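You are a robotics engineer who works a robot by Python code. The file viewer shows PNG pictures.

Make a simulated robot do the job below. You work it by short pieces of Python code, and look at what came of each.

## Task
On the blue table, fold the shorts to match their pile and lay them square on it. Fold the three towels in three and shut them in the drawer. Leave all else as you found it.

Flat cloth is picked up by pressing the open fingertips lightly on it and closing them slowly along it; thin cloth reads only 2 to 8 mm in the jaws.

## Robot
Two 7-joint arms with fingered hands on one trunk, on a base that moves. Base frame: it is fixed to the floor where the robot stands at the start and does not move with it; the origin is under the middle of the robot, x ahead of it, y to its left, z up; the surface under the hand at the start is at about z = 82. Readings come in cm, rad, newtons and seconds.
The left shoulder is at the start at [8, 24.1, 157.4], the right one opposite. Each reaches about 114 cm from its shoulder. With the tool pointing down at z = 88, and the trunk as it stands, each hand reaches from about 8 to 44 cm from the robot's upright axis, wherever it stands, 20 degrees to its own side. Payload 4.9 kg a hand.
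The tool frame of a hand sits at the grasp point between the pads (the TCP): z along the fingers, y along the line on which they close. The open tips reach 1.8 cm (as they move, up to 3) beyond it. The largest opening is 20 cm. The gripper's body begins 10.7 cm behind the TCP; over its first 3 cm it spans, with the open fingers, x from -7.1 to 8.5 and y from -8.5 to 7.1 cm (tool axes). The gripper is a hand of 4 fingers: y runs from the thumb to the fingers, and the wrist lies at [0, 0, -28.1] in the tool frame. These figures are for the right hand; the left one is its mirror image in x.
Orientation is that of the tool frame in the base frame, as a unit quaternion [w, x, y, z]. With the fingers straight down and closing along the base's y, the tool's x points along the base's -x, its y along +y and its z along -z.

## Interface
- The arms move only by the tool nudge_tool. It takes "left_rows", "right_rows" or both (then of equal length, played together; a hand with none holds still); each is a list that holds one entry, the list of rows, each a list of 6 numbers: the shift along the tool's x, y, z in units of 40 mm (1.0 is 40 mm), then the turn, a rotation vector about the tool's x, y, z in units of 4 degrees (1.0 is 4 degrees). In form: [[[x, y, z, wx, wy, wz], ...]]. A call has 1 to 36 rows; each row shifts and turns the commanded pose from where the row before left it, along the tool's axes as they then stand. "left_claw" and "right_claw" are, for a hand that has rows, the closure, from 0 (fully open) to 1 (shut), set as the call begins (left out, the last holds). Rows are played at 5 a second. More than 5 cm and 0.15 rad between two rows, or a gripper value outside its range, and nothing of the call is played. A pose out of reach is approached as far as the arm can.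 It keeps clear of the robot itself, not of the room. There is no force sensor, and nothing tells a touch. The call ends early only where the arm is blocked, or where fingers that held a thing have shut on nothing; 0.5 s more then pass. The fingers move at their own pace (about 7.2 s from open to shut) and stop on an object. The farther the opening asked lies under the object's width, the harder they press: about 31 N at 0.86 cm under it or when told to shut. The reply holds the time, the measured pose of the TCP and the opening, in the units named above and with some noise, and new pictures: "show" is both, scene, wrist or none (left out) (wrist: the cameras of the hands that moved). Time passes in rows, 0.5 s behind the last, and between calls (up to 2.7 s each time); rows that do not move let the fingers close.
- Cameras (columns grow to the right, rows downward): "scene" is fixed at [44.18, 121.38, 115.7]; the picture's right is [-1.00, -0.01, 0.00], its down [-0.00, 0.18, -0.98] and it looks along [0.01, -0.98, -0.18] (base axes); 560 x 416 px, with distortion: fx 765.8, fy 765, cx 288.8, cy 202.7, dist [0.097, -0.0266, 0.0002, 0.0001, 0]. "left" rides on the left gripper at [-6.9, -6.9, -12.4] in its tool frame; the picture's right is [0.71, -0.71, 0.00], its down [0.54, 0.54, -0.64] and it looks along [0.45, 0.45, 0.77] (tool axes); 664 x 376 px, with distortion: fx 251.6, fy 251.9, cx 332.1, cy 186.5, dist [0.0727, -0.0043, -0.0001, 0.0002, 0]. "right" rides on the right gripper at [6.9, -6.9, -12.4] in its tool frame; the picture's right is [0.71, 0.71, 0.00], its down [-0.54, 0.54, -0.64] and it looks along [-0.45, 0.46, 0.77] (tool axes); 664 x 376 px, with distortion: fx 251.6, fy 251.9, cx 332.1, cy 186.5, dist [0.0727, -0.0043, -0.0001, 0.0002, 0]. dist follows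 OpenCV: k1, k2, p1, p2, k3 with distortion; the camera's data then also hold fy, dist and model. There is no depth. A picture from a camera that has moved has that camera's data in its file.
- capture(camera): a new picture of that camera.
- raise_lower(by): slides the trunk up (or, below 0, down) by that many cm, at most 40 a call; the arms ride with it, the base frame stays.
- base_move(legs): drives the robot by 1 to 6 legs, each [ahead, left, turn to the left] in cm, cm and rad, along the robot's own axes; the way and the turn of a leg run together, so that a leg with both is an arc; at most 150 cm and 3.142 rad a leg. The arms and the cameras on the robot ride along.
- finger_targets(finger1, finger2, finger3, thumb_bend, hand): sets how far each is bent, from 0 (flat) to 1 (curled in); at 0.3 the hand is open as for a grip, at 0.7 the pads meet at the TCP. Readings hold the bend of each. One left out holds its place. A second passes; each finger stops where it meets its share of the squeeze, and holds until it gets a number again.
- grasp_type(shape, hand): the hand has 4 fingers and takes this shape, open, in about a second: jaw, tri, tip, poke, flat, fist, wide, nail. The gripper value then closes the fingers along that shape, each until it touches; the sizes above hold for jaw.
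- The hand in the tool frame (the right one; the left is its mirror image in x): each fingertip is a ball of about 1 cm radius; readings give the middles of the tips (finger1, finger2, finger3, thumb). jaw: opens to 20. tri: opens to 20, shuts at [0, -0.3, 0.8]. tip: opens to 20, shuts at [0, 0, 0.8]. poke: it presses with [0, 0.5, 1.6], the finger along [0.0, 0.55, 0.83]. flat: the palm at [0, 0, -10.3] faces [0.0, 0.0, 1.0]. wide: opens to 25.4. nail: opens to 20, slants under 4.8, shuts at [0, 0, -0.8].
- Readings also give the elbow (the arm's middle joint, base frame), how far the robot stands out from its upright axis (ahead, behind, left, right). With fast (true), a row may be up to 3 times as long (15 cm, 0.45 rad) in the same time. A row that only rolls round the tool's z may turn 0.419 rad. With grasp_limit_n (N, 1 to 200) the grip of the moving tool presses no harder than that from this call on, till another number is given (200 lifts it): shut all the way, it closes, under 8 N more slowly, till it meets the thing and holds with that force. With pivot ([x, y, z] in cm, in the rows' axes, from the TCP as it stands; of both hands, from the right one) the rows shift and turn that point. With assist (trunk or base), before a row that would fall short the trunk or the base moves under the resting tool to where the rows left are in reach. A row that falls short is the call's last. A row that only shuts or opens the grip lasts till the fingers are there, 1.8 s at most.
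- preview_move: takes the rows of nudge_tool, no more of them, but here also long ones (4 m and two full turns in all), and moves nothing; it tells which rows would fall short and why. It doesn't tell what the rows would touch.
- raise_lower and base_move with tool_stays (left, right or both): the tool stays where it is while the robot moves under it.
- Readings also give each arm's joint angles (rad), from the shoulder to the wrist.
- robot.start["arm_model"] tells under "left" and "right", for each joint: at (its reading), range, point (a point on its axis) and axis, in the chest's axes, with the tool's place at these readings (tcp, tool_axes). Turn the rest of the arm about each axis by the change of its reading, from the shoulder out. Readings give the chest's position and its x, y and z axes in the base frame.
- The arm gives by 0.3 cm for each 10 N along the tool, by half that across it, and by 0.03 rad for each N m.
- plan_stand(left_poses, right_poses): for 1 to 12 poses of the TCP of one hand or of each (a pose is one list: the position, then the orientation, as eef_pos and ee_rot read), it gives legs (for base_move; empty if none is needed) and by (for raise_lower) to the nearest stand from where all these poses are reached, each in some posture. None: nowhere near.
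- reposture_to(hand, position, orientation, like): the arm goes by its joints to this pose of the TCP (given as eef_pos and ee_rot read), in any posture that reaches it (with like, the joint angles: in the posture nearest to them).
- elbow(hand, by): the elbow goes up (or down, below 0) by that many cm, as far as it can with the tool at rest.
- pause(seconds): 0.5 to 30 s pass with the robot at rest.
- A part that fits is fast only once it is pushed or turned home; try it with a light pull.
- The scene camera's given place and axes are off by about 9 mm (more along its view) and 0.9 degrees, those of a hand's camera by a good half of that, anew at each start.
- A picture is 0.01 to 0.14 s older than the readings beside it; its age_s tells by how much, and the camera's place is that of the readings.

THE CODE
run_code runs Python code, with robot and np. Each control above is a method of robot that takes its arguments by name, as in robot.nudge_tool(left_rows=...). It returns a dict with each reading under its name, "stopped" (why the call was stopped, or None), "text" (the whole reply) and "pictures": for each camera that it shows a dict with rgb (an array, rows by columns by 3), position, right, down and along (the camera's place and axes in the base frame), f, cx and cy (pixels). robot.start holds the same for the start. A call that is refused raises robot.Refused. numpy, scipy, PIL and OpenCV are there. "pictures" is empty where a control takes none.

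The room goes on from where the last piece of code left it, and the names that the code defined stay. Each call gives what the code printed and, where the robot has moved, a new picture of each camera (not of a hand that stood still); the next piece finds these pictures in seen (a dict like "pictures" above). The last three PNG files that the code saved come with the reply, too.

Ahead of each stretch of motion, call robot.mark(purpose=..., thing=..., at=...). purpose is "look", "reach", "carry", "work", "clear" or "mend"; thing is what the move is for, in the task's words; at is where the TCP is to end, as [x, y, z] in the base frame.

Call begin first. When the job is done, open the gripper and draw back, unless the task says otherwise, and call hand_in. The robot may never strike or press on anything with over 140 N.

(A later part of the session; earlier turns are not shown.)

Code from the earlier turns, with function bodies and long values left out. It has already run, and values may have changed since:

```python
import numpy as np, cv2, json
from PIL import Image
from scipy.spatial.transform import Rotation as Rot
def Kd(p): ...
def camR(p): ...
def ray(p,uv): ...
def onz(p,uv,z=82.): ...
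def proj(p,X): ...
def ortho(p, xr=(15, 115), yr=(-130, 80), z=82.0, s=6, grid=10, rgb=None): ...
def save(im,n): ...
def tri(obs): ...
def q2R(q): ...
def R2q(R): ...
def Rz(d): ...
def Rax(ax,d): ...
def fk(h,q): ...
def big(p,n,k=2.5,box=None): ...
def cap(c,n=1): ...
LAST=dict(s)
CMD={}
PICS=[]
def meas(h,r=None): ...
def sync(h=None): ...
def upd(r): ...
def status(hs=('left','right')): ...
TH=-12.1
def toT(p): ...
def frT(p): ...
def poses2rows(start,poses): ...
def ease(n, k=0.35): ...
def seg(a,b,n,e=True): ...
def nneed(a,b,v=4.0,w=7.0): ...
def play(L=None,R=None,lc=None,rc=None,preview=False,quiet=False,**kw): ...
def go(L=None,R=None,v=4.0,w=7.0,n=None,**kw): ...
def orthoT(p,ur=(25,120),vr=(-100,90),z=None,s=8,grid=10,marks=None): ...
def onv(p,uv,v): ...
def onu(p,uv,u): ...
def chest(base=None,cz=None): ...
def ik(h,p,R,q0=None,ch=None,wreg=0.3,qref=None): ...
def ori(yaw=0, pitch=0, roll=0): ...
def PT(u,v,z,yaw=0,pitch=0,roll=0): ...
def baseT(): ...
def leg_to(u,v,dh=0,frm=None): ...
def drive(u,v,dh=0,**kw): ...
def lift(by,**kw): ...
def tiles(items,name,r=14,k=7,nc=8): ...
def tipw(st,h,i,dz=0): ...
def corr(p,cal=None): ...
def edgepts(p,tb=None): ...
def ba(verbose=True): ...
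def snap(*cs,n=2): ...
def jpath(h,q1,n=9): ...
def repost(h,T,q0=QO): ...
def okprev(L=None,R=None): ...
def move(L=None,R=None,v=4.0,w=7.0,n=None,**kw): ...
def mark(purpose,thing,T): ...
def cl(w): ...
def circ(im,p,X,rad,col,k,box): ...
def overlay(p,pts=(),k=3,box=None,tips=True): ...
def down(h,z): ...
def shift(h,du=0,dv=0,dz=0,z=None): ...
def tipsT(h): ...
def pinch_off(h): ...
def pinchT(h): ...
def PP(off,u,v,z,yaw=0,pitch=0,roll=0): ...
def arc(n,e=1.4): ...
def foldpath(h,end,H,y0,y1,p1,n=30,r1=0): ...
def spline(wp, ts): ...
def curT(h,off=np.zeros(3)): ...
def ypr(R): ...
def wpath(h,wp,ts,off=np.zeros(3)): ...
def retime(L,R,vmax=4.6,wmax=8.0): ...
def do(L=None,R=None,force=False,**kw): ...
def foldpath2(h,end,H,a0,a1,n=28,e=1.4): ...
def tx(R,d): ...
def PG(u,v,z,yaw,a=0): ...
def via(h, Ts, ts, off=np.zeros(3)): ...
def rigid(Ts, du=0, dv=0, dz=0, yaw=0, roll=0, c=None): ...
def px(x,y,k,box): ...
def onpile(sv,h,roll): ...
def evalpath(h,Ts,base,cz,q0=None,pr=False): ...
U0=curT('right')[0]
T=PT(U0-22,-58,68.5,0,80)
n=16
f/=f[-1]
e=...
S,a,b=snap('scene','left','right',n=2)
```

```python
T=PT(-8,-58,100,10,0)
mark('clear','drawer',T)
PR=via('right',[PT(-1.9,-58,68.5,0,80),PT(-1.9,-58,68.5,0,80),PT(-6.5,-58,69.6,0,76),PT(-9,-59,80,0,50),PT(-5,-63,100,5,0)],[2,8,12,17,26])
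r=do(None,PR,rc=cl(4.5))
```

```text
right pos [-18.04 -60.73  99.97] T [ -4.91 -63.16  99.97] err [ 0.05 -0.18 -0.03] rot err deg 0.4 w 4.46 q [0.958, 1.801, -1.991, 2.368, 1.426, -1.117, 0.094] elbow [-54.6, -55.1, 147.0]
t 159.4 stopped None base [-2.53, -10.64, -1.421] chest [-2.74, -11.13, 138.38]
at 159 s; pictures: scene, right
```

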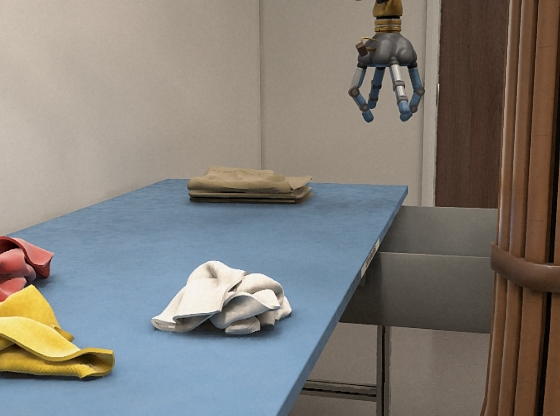

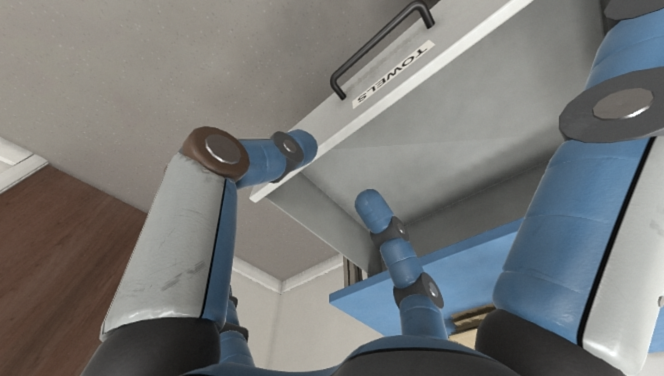

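```python
aD=a
b=snap('right',n=2)
print('floor corner',tri([(corr([p for p in PICS if p['cam']=='left'][-3]),(325,198)),(b,(303,172))]))
X=tri([(aD,(375,183)),(aD,(375,183))]) if 0 else None
print(onv(S,[(440,255),(440,329)],-29.5).round(1))
L=[corr(p) for p in PICS if p['cam']=='left']
T=[]
for p in L:
    uv=proj(p,frT([51,27,86]))[0]
    if 0<uv[0]<664 and 0<uv[1]<340: T.append((p,uv))
print([(p['id'],uv.round().tolist()) for p,uv in T])
def crop(p,c,r,out=800):
    x0,y0=int(c[0]-r),int(c[1]-r); k=out/(2*r)
    im=np.array(Image.fromarray(p['rgb']).crop((x0,y0,x0+2*r,y0+2*r)).resize((out,out),Image.LANCZOS)); return im,(k,x0,y0)
def gam(im,g=2.2): return (255*(im/255.)**g).astype(np.uint8)
save(np.hstack([gam(crop(corr(PICS[i]),proj(corr(PICS[i]),frT([51,27,86]))[0],r,620)[0]) for i,r in((1,105),(3,75),(6,65))]),'a.png')
S=snap('scene',n=6); save(gam(crop(S,(222,298),80,1200)[0],1.6),'b.png')
```

```text
floor corner (array([ -4.95927994, -92.50435265,  55.60798332]), [array([-1.5, -2.5]), array([-1.6,  3. ])])
[[ 23.6 -29.5  77.8]
 [ 23.2 -29.5  62. ]]
[(1, [194.0, 159.0]), (3, [294.0, 147.0]), (6, [449.0, 169.0]), (30, [511.0, 326.0]), (33, [511.0, 326.0])]
at 159 s; pictures: a.png, b.png
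```

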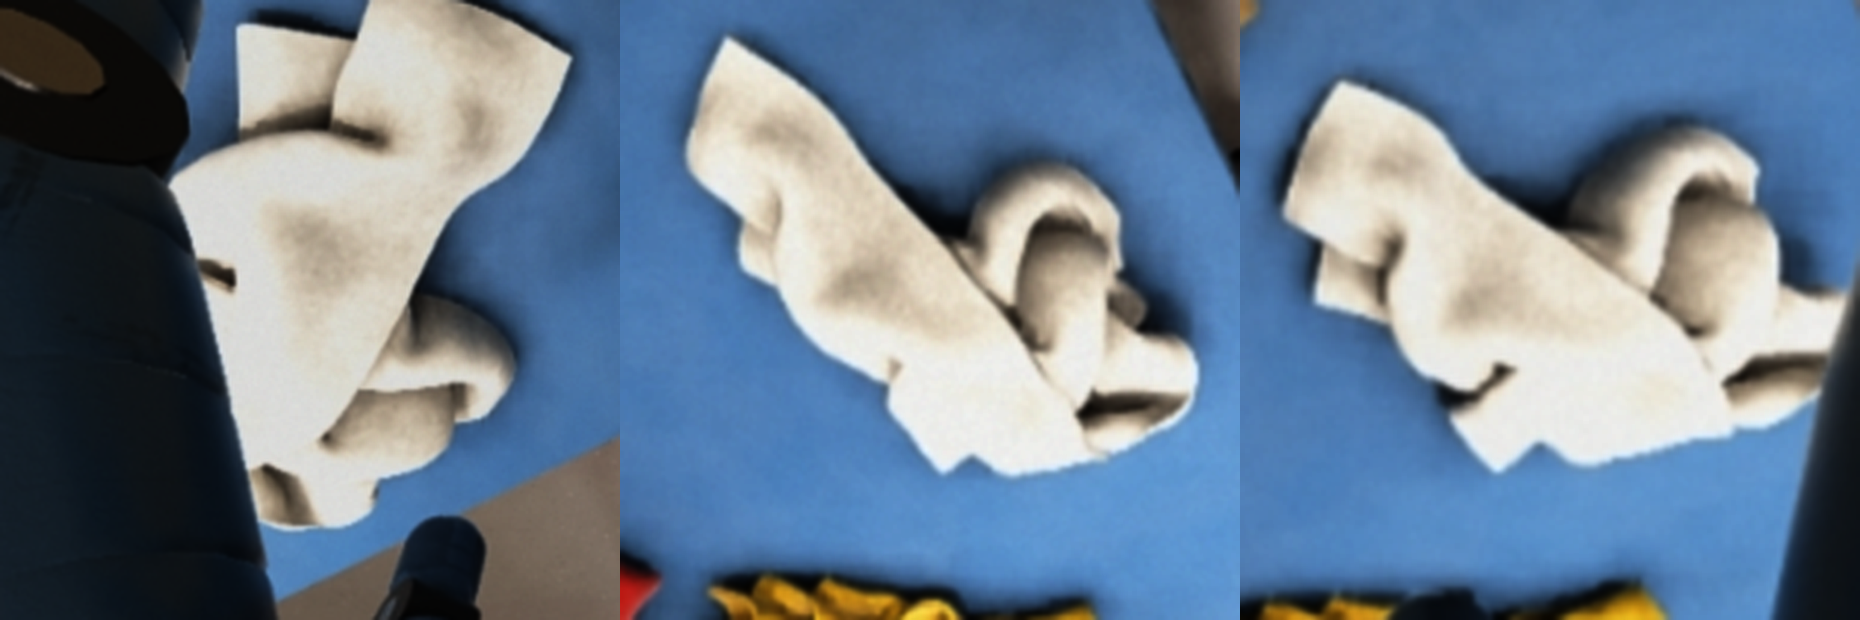

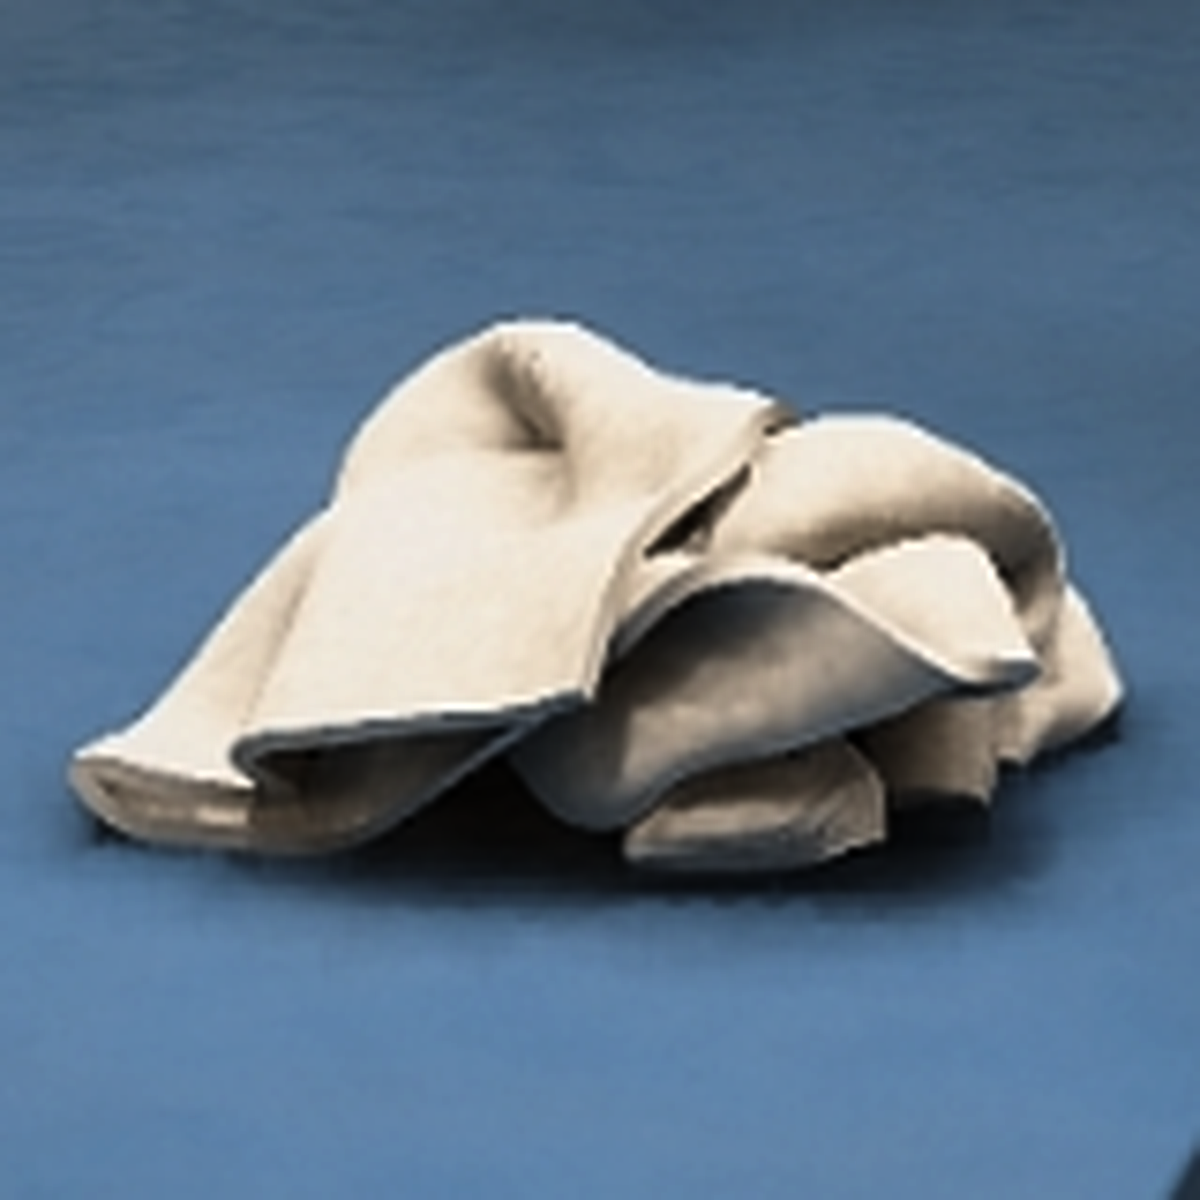

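```python
def cinfo(i,r,c=(51,27,86),out=620):
    p=corr(PICS[i]); return p,crop(p,proj(p,frT(c))[0],r,out)[1]
def cp(pi,x,y): p,(k,x0,y0)=pi; return (p,(x/k-.5+x0,y/k-.5+y0))
c1,c3,c6=cinfo(1,105),cinfo(3,75),cinfo(6,65); cS=(S,crop(S,(222,298),80,1200)[1])
def T3(*o):
    X,e=tri(list(o)); return toT(X).round(1),np.abs(e).max().round(1)
print('C1',T3(cp(c1,571,57),cp(c3,107,38),cp(c6,102,80)))
print('C2',T3(cp(cS,590,693),cp(c3,487,455),cp(c6,492,433)))
print('C1 fold',T3(cp(c3,68,160),cp(c6,45,212)))
print('C2 fold',T3(cp(cS,237,750),cp(c3,385,475),cp(c6,340,465)))
print('lower',T3(cp(c1,238,25),cp(c6,76,302)), T3(cp(cS,72,765),cp(c3,325,472),cp(c6,257,472)))
print('edge',T3(cp(cS,775,405),cp(c1,470,200)))
```

```text
C1 (array([52.6, 12.9, 82.4]), np.float64(0.3))
C2 (array([48. , 39.1, 85.9]), np.float64(0.5))
C1 fold (array([57.5, 16.1, 83.5]), np.float64(0.3))
C2 fold (array([54.5, 38.6, 84.2]), np.float64(0.4))
lower (array([59.5, 22.5, 82. ]), np.float64(0.4)) (array([58. , 37.3, 83.3]), np.float64(0.6))
edge (array([51.1, 18.5, 85.2]), np.float64(0.9))
at 159 s; pictures: none, as the robot has not moved
```

```python
mark('reach','white towel',PT(53,15,86))
drive(0,6,0)
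print(ypr(CMD['left'][1]),ypr(CMD['right'][1]))
def AP(p,yaw,tilt,back=0,spin=0):
    # tool heading yaw (direction of finger2), leaning so that the fingers point toward that heading by tilt
    R=tx(ori(yaw),-tilt)@Rax([0,0,1],spin); return (frT(p)-R[:,2]*back,R)
TL=AP((49.2,37.9,85.9),-62,45,back=8); TR=PG(53.2,15.0,91,69)
print(toT(TL[1][:,2]).round(2),toT(TL[1][:,1]).round(2),toT(TL[0]))
r=move(TL,TR,lc=cl(4),rc=cl(4.5))
if r:
    S,a,b=snap('scene','left','right',n=3)
    save(gam(overlay(a,[frT((48,39.1,85.9))],4,(170,20,500,290)),1.8),'a.png');save(gam(overlay(b,[frT((52.6,12.9,82.4))]+down('right',82.3),4,(170,20,500,290)),1.8),'b.png')
```

```text
left pos [ 53.23  16.95 105.79] T [ 48.49  27.73 105.79] err [0. 0. 0.] rot err deg 0.0 w 6.03 q [1.051, 1.527, -1.669, 2.361, 1.47, -1.525, -0.257] elbow [46.7, 58.3, 136.1]
right pos [ 42.53 -26.07  99.93] T [ 47.05 -16.58  99.93] err [0. 0. 0.] rot err deg 0.0 w 4.46 q [0.958, 1.801, -1.991, 2.37, 1.426, -1.117, 0.094] elbow [24.4, -58.3, 147.0]
t 163.0 stopped None base [0.76, 6.04, -0.212] chest [1.54, 5.72, 138.38]
baseT [-0.52  6.07 -0.05]
[-89.96012616   0.03636861  -0.34200692] [74.69458858 -0.12410254 -0.3402721 ]
[ 0.33 -0.62 -0.71] [ 0.33 -0.62  0.71] [46.5442678  42.89470584 91.55685425]
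left pos [54.6  32.29 91.51] T [46.62 43.02 91.51] err [ 0.1   0.1  -0.05] rot err deg 0.4 w 3.93 q [1.859, 1.288, -2.068, 2.103, 1.751, -0.794, -1.063] elbow [14.3, 70.4, 124.1]
right pos [55.18  3.71 91.02] T [53.18 15.19 91.02] err [0.02 0.19 0.02] rot err deg 0.3 w 4.46 q [0.213, 1.517, -1.96, 1.833, 1.403, -1.206, 0.457] elbow [46.0, -34.2, 134.5]
t 166.0 stopped None base [0.76, 6.05, -0.212] chest [1.5, 6.13, 138.45]
at 166 s; pictures: scene, right, left, a.png, b.png
```

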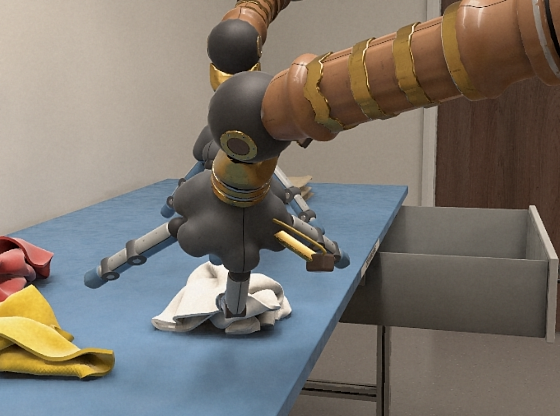

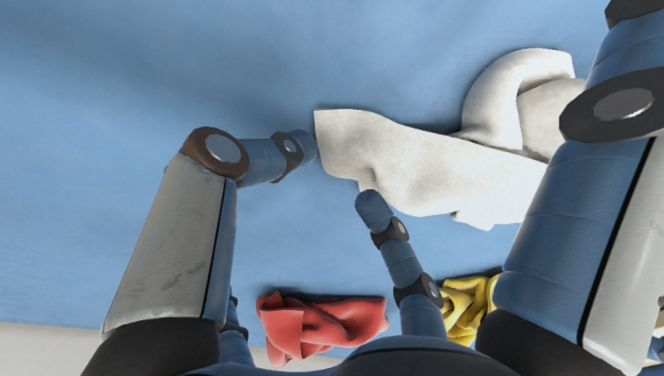

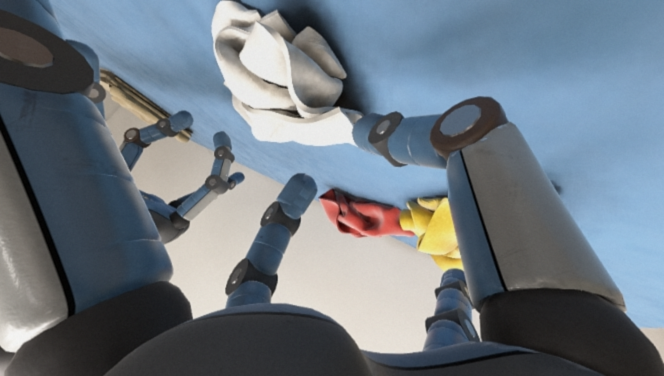

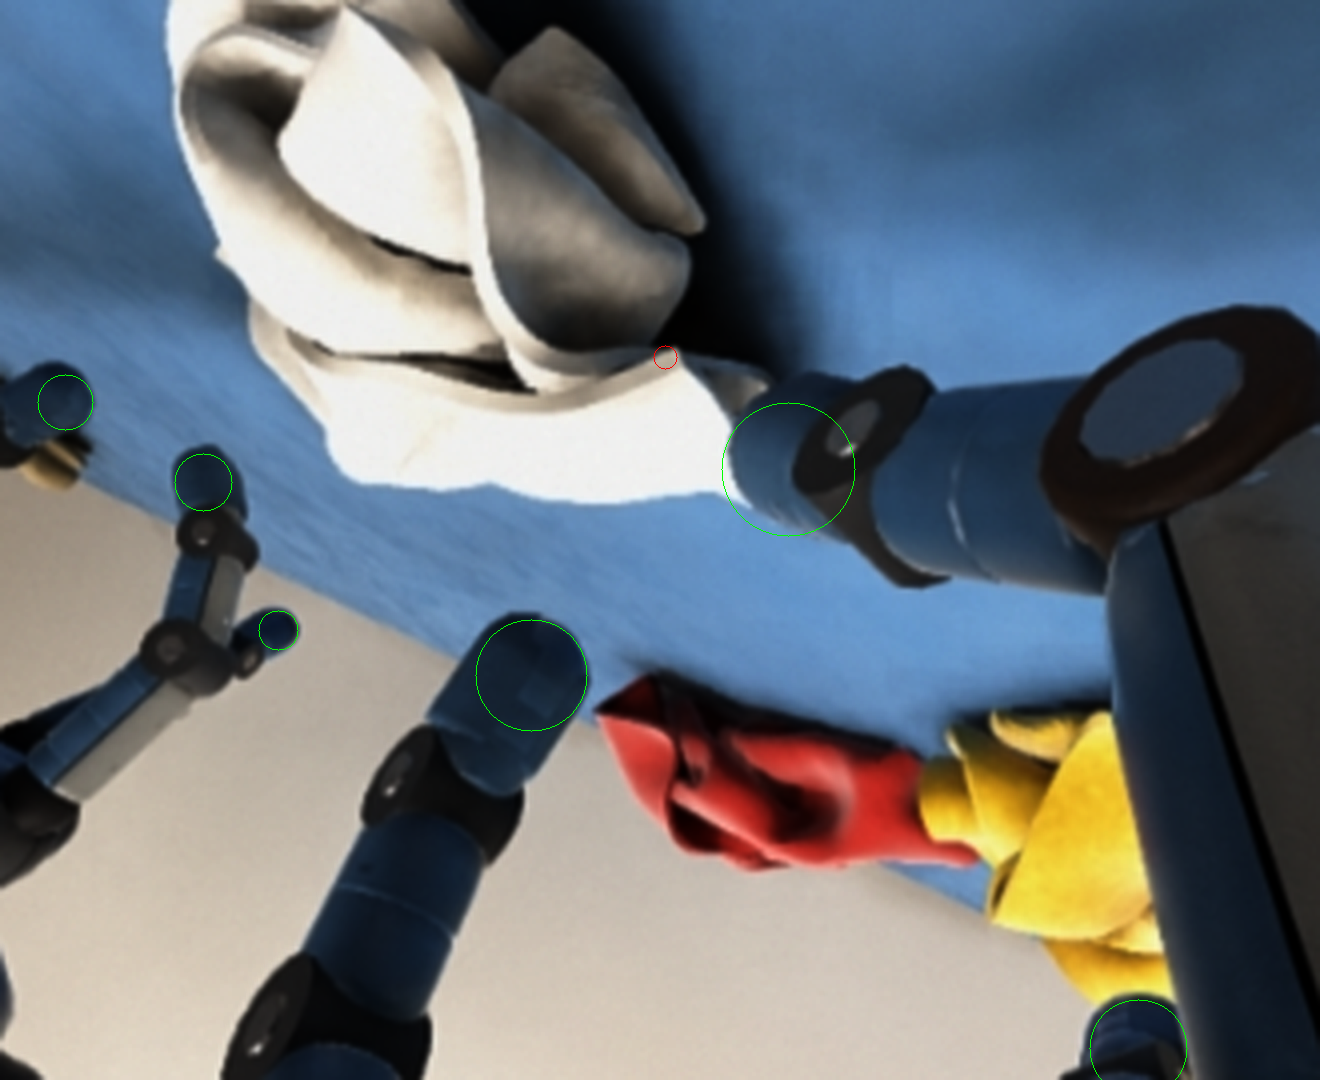

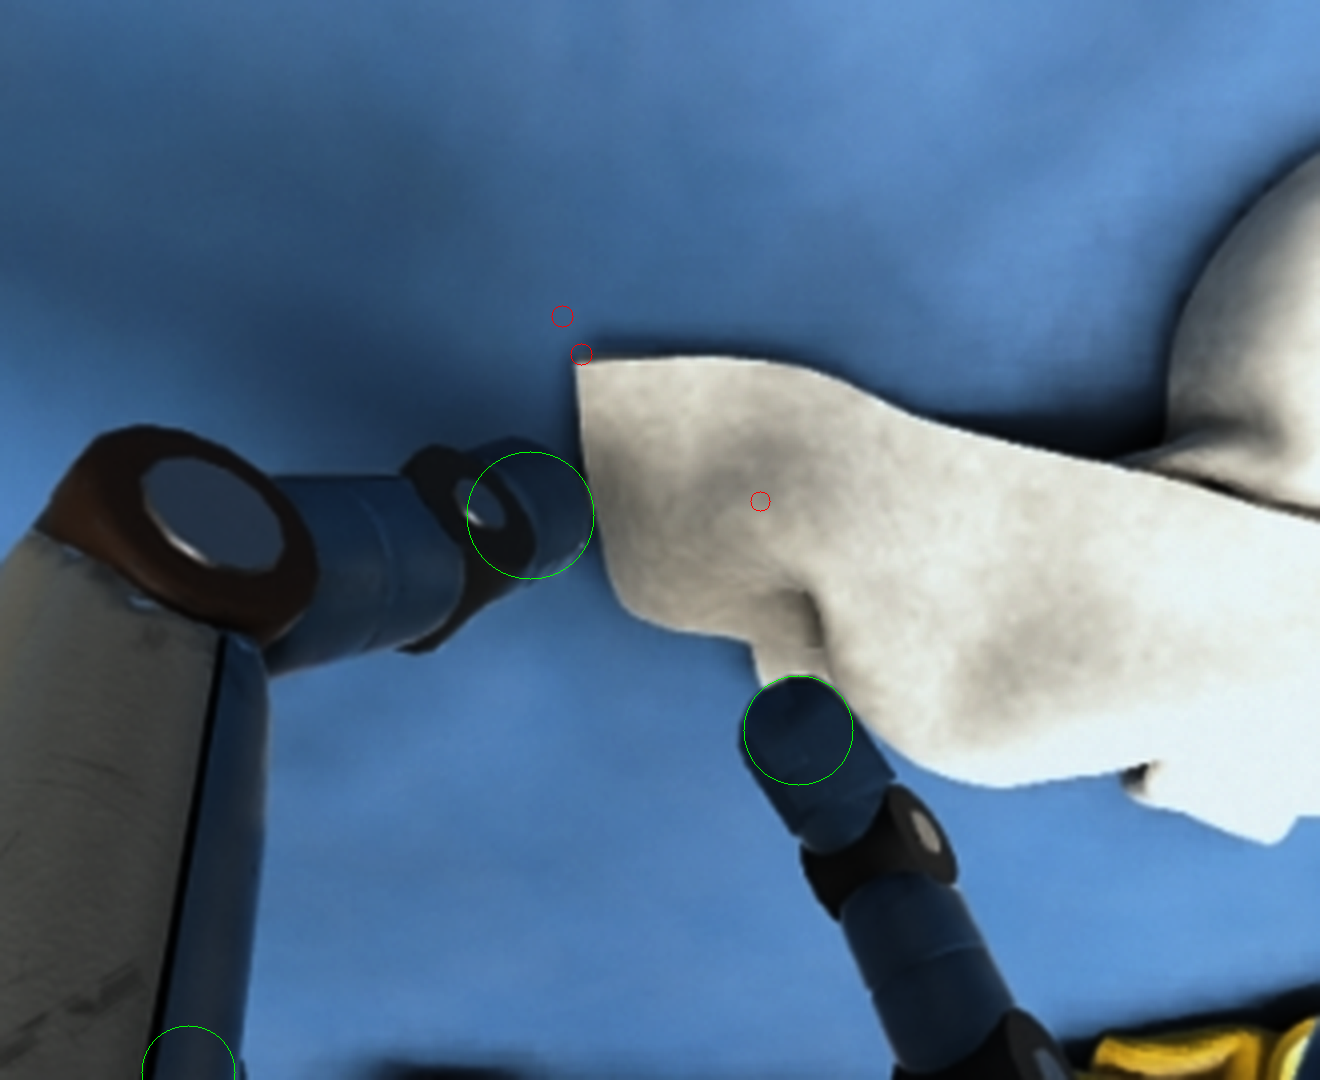

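```python
bx=(170,20)
print('lip low',T3(cp(cS,600,825),(a,px(688,262,4,bx))))
print('lip top',T3(cp(cS,770,575),(a,px(492,300,4,bx))))
print('lip near',T3(cp(cS,1030,665),(a,px(345,12,4,bx))))
print('bottom tip',T3(cp(cS,628,858),(a,px(700,228,4,bx))))
print('C2',T3(cp(cS,590,693),(a,px(672,355,4,bx)),cp(c3,487,455)))
print('C1',T3((b,px(578,362,4,bx)),cp(c1,571,57),cp(c6,102,80)))
```

```text
lip low (array([48.4, 37.7, 83.1]), np.float64(0.5))
lip top (array([45.5, 37.1, 87.4]), np.float64(1.3))
lip near (array([41.4, 35.3, 85.6]), np.float64(1.1))
bottom tip (array([47.8, 38.1, 82.7]), np.float64(0.8))
C2 (array([48.1, 39.1, 85.8]), np.float64(0.8))
C1 (array([52.6, 12.8, 82.6]), np.float64(1.0))
at 166 s; pictures: none, as the robot has not moved
```

```python
TL=AP((49.2,38.15,85.7),-62,45,back=0.8); TR=PG(53.0,14.7,83.9,78,-3)
mark('reach','white towel',TR)
r=move(TL,TR,n=8,rc=cl(4))
print(tipsT('left'),tipsT('right'))
a,b=snap('left','right',n=2)
im1=np.hstack([overlay(a,[],3,(200,40,470,260),False),overlay(b,[],3,(200,40,470,260),False)])
r=play([TL]*10,seg(CMD['right'],shift('right',dz=-.25),10),lc=1,rc=1)
print(tipsT('left'),tipsT('right'),LAST['left_fingertips'],LAST['right_fingertips'])
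S,a,b=snap('scene','left','right',n=2)
save(gam(np.vstack([im1,np.hstack([overlay(a,[],3,(200,40,470,260),False),overlay(b,[],3,(200,40,470,260),False)])]),1.6),'a.png')
```

```text
left pos [56.07 27.59 86.17] T [49.04 38.73 86.17] err [ 0.12  0.06 -0.1 ] rot err deg 0.3 w 3.93 q [1.724, 1.257, -2.168, 2.04, 1.669, -0.646, -0.998] elbow [19.7, 69.3, 122.3]
right pos [54.92  3.43 84.07] T [52.98 14.87 84.07] err [0.02 0.17 0.17] rot err deg 0.2 w 4.03 q [0.218, 1.433, -2.047, 1.785, 1.293, -1.094, 0.302] elbow [45.3, -34.3, 130.4]
t 168.1 stopped None base [0.76, 6.05, -0.212] chest [1.49, 6.12, 138.4]
[[50.27, 36.42, 87.61], [48.32, 40.09, 83.55]] [[53.64, 17.74, 83.39], [52.32, 12.01, 83.18]]
left pos [56.06 27.6  86.18] T [49.03 38.74 86.18] err [ 0.11  0.07 -0.09] rot err deg 0.2 w 0.0 q [1.724, 1.257, -2.168, 2.04, 1.669, -0.646, -0.997] elbow [19.7, 69.3, 122.3]
right pos [54.96  3.51 84.09] T [53.   14.95 84.09] err [0.06 0.25 0.44] rot err deg 0.1 w 0.0 q [0.218, 1.431, -2.046, 1.784, 1.293, -1.093, 0.3] elbow [45.3, -34.3, 130.3]
t 172.0 stopped None base [0.76, 6.05, -0.212] chest [1.43, 6.12, 138.4]
[[49.77, 37.21, 86.49], [49.04, 38.56, 84.99]] [[53.17, 15.92, 83.37], [52.76, 13.93, 83.2]] [[-11.59, 0.01, 0.54], [-0.06, 1.42, 0.98], [11.55, -0.02, 0.56], [-0.07, -0.72, 0.96]] [[11.52, -0.02, 0.61], [0.04, 0.94, 0.77], [-11.51, -0.02, 0.7], [0.03, -1.1, 0.83]]
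at 172 s; pictures: scene, right, left, a.png
```

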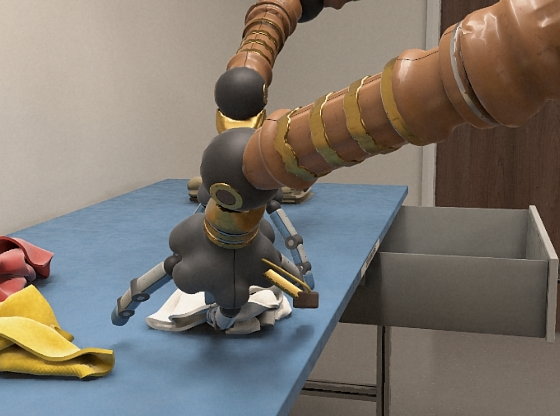

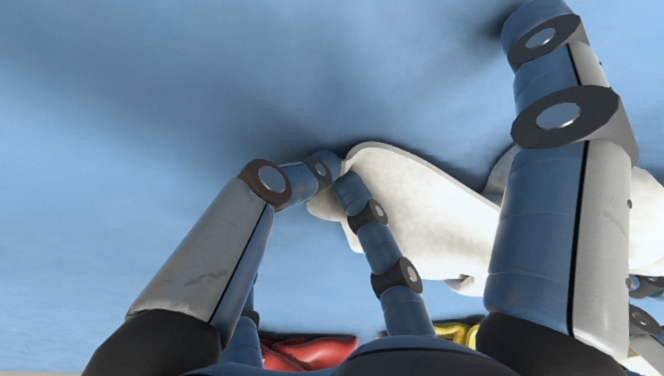

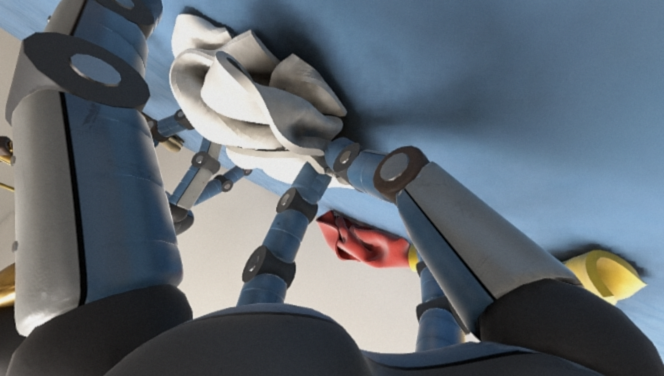

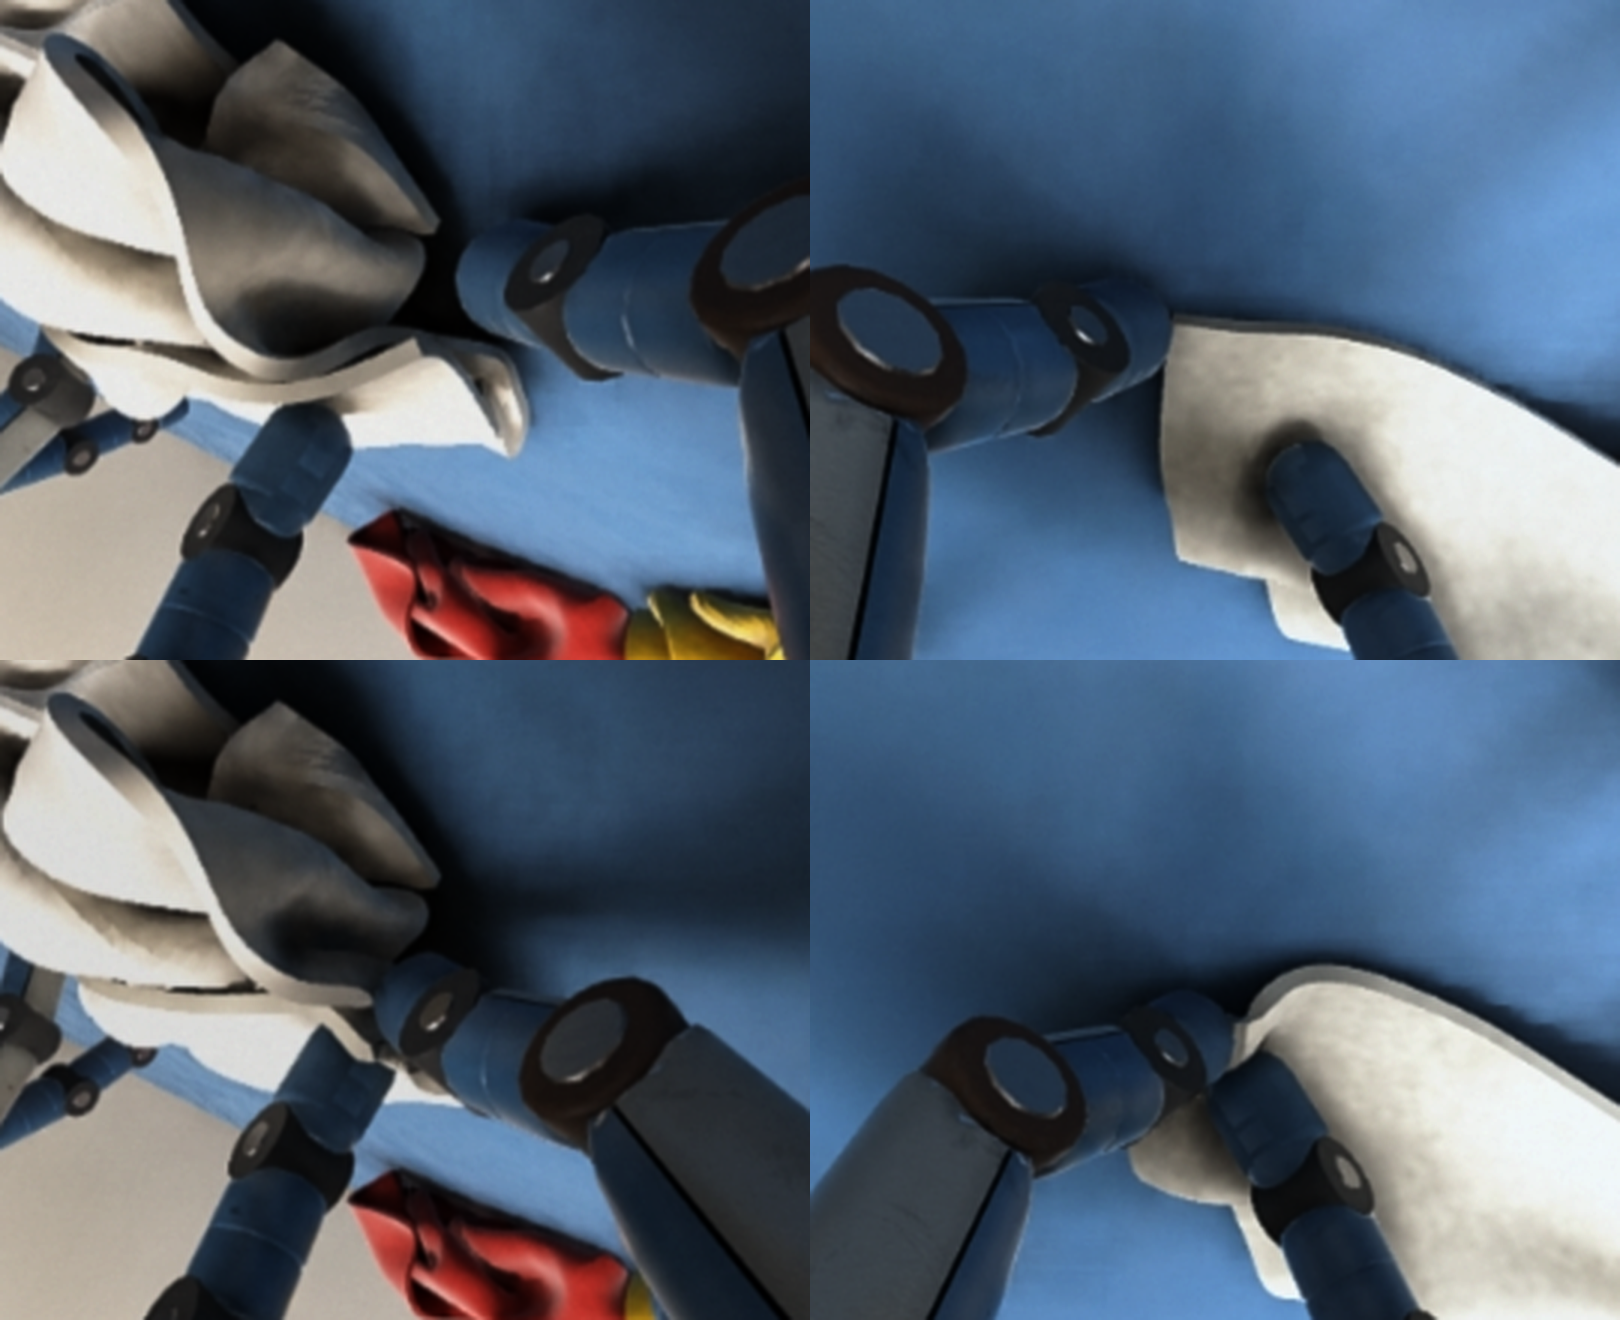

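```python
def CR(h,phi,beta,gam_=45,sg=1):
    # orientation for a towel corner: cloth runs from the pinch along d(phi) (0 down, +90 toward +u); sg=1: finger2 on the +u face
    f,bt,g=np.radians([phi,beta,gam_]); d=np.array([np.sin(f),0,-np.cos(f)]); n=np.array([np.cos(f),0,np.sin(f)]); e=np.array([0,-1. if h=='left' else 1.,0])
    bb=np.cos(g)*d+np.sin(g)*e; z=np.cos(bt)*bb-np.sin(bt)*n; y=sg*(np.cos(bt)*n+np.sin(bt)*bb)
    return Rz(TH)@np.c_[np.cross(y,z),y,z]
OFF={h:pinch_off(h) for h in('left','right')}
def CP(h,u,v,z,phi,beta,g=45,sg=1):
    R=CR(h,phi,beta,g,sg); return (frT([u,v,z])-R@OFF[h],R)
print(np.degrees(Rot.from_matrix(CR('left',90,45,62).T@CMD['left'][1]).magnitude()),np.degrees(Rot.from_matrix(CR('right',90,90,78).T@CMD['right'][1]).magnitude()))
PL=via('left',[CP('left',50,38,92,70,40,55),CP('left',53,35,106,10,10,40)],[5,15],OFF['left'])
PR=via('right',[CP('right',52.5,14.3,91,70,70,68),CP('right',53,10.8,106,10,10,40)],[5,15],OFF['right'])
mark('work','white towel',PR[-1])
r=do(PL,PR)
if r:
    S,a,b=snap('scene','left','right',n=2); big(S,'a.png',4,(80,40,400,360))
```

```text
1.3567201413737908e-14 2.999999999999998
left pos [ 59.17  23.94 106.59] T [ 52.84  35.81 106.59] err [ 0.16  0.08 -0.1 ] rot err deg 0.3 w 0.0 q [1.388, 1.684, -1.885, 2.033, 2.243, -0.96, 0.171] elbow [34.6, 67.4, 142.21]
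right pos [ 54.1   -0.96 106.66] T [ 53.1   10.4  106.66] err [0.01 0.13 0.06] rot err deg 0.2 w 0.0 q [0.798, 1.45, -1.737, 2.154, 1.597, -0.841, 1.152] elbow [30.8, -54.6, 132.3]
t 175.5 stopped None base [0.76, 6.05, -0.212] chest [1.55, 5.9, 138.33]
at 176 s; pictures: scene, right, left, a.png
```

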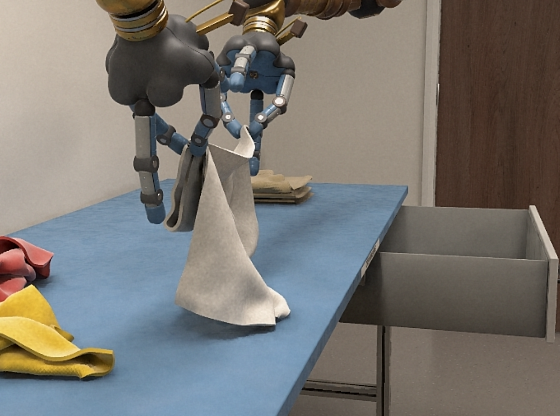

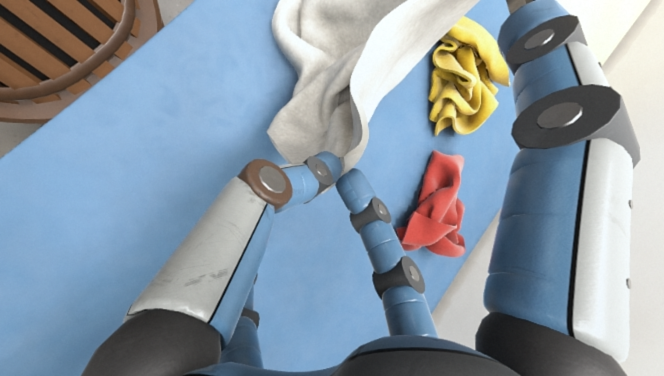

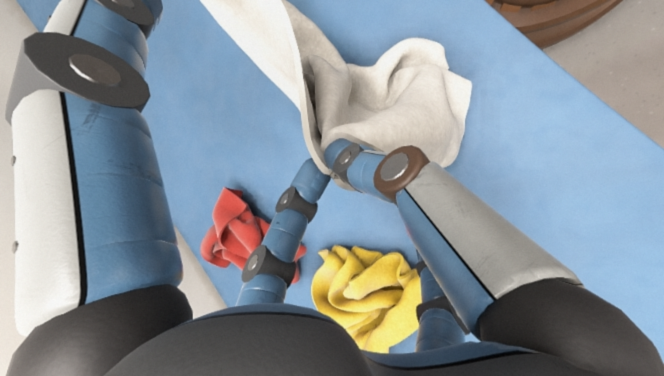

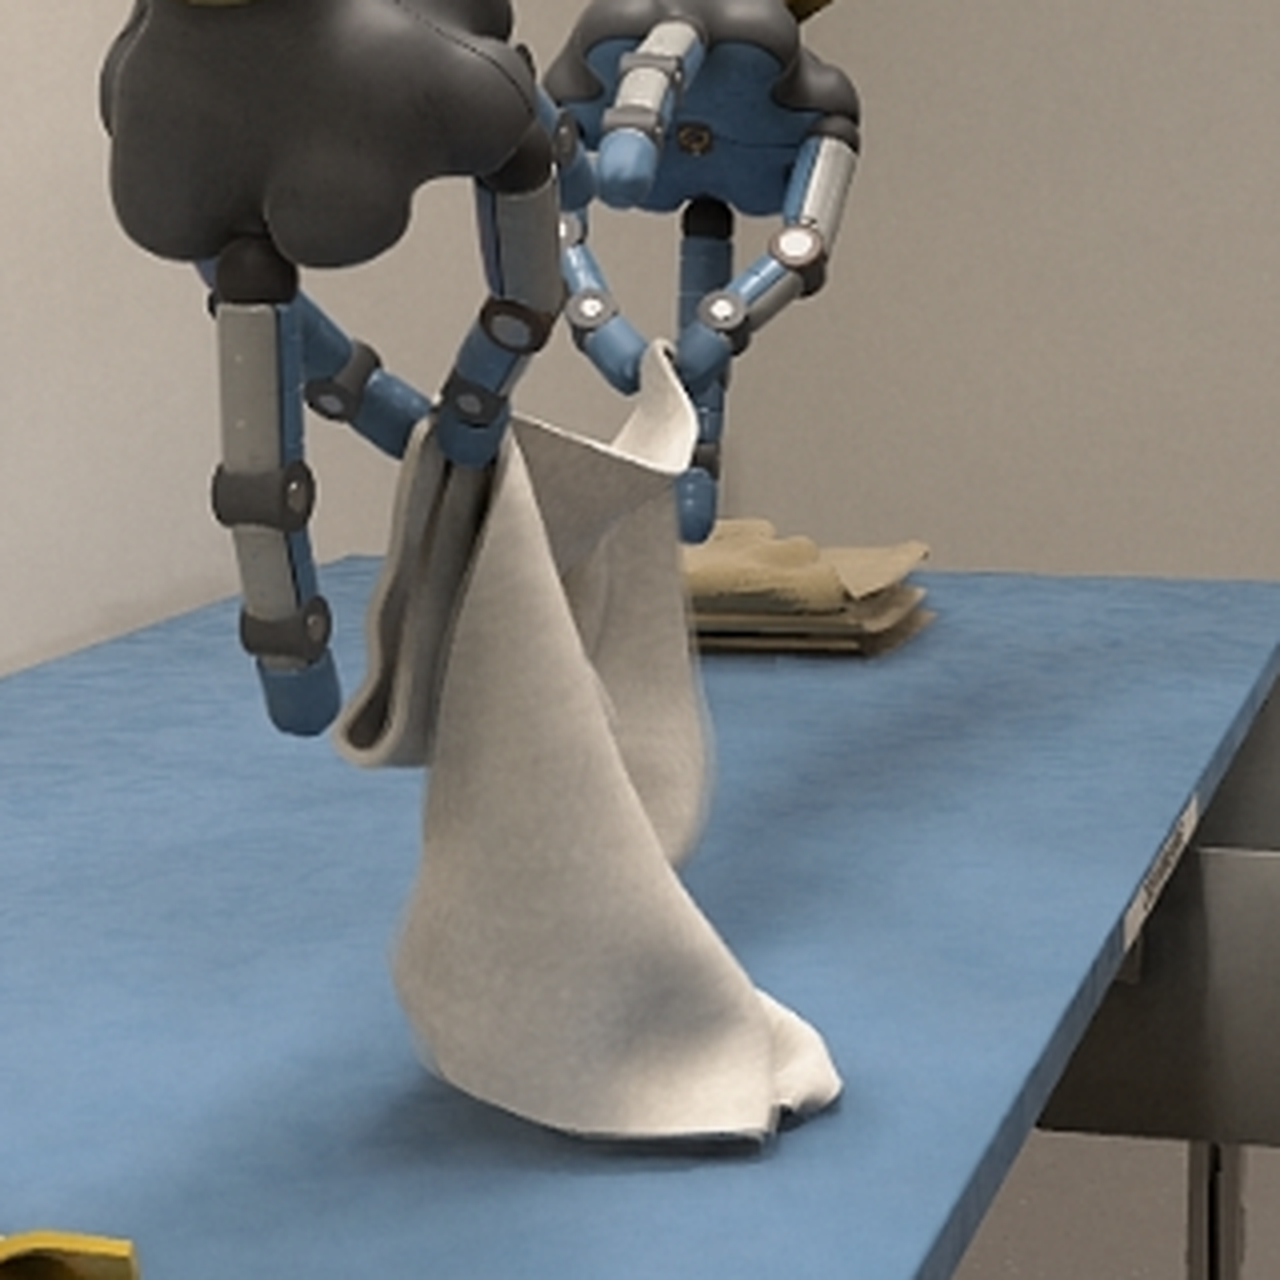

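```python
mark('mend','white towel',PT(55,2,136))
lift(14)
PR=via('right',[CP('right',55,2,136,0,0,15)],[12],OFF['right'])
PL=via('left',[CP('left',54,17,117,0,0,65)],[12],OFF['left'])
r=do(PL,PR)
if r:
    PL=via('left',[CP('left',54,17.5,116.5,0,0,68),CP('left',54,24,111,0,0,85)],[6,13],OFF['left'])
    r=do(PL,None,lc=cl(5))
    S,a,b=snap('scene','left','right',n=2); big(S,'a.png',4,(80,0,400,330))
```

```text
left pos [ 59.18  23.93 120.57] T [ 52.85  35.8  120.57] err [0. 0. 0.] rot err deg 0.0 w 0.0 q [1.389, 1.682, -1.885, 2.035, 2.239, -0.958, 0.171] elbow [34.6, 67.5, 156.1]
right pos [ 54.16  -0.9  120.51] T [ 53.15  10.47 120.51] err [0. 0. 0.] rot err deg 0.0 w 0.0 q [0.796, 1.456, -1.744, 2.154, 1.593, -0.833, 1.161] elbow [30.9, -54.6, 146.5]
t 178.2 stopped None base [0.76, 6.05, -0.212] chest [1.64, 5.97, 152.36]
left pos [ 56.27   6.24 117.46] T [ 53.71  17.9  117.46] err [ 0.06 -0.02  0.11] rot err deg 0.3 w 0.0 q [1.293, 1.316, -1.946, 2.032, 2.311, -0.73, 0.178] elbow [37.4, 63.8, 139.6]
right pos [ 54.    -9.89 136.88] T [ 54.87   1.65 136.88] err [-0.23 -0.06  0.12] rot err deg 0.3 w 0.0 q [0.777, 1.866, -1.47, 2.115, 1.934, -1.246, 1.326] elbow [30.7, -52.7, 165.8]
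t 181.8 stopped None base [0.76, 6.05, -0.212] chest [1.62, 5.91, 152.37]
left pos [ 57.7   13.21 111.09] T [ 53.65  25.01 111.09] err [0.01 0.04 0.07] rot err deg 0.3 w 5.01 q [1.466, 0.96, -1.927, 1.672, 2.485, -1.161, -0.215] elbow [28.7, 60.6, 125.5]
t 185.0 stopped None base [0.76, 6.05, -0.212] chest [1.6, 5.94, 152.32]
at 186 s; pictures: scene, right, left, a.png
```

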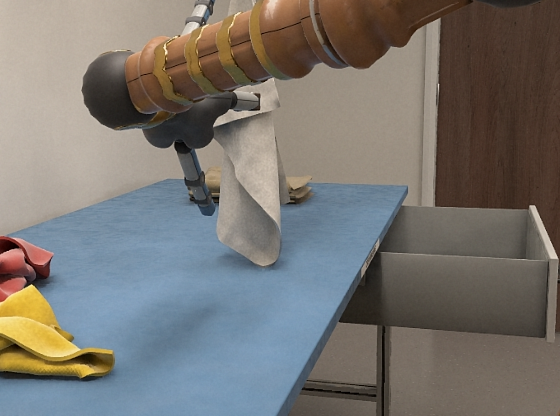

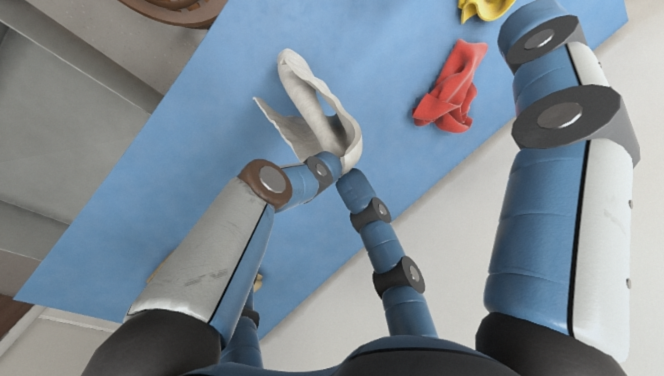

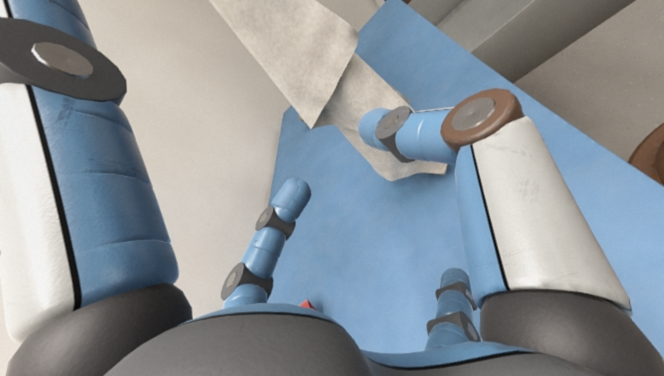

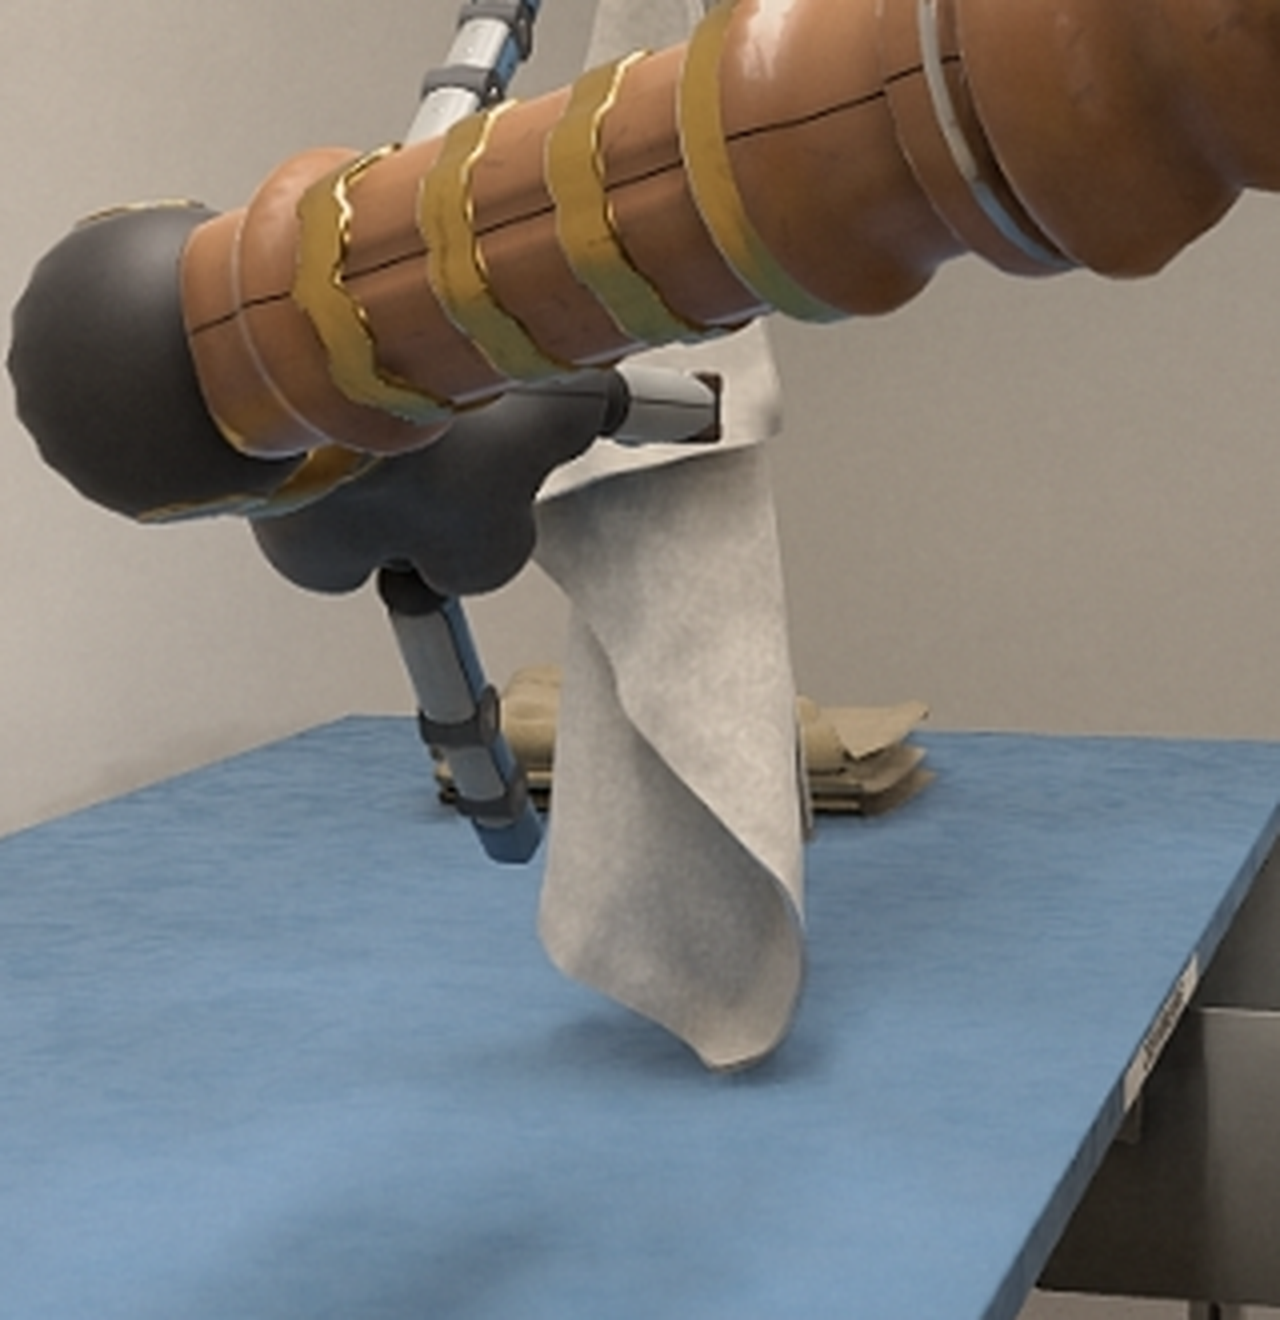

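```python
S,a,b=snap('scene','left','right',n=3)
def epi(im,pa,uva,pb,k,box,ds=np.arange(10,70,1.)):
    r=ray(pa,[uva])[0]; X=pa['position']+ds[:,None]*r; uv=proj(pb,X)
    for d,q in zip(ds,uv):
        c=(int((q[0]-box[0]+.5)*k),int((q[1]-box[1]+.5)*k))
        if abs(c[0])<5000 and abs(c[1])<5000:
            cv2.circle(im,c,2,(255,0,0),-1)
            if d%5==0: cv2.putText(im,'%d'%d,(c[0]+4,c[1]),0,0.5,(255,0,0),1)
    return im
A=overlay(a,[],4.5,(190,0,470,200),False); bxb=(230,20,410,200); B=overlay(b,[],5,bxb,False); epi(B,a,(311,128),b,5,bxb)
save(gam(np.hstack([A,B]),1.5),'a.png')
for d in(30,33,36,39): print(d,toT(a['position']+d*ray(a,[(311,128)])[0]).round(1))
bs=(150,30,330,280); C=overlay(S,[],4,bs,False); epi(C,a,(311,128),S,4,bs); save(C,'b.png')
```

```text
30 [ 58.3  11.2 108.5]
33 [ 59.4   8.6 107.5]
36 [ 60.6   6.  106.5]
39 [ 61.7   3.5 105.4]
at 188 s; pictures: b.png
```

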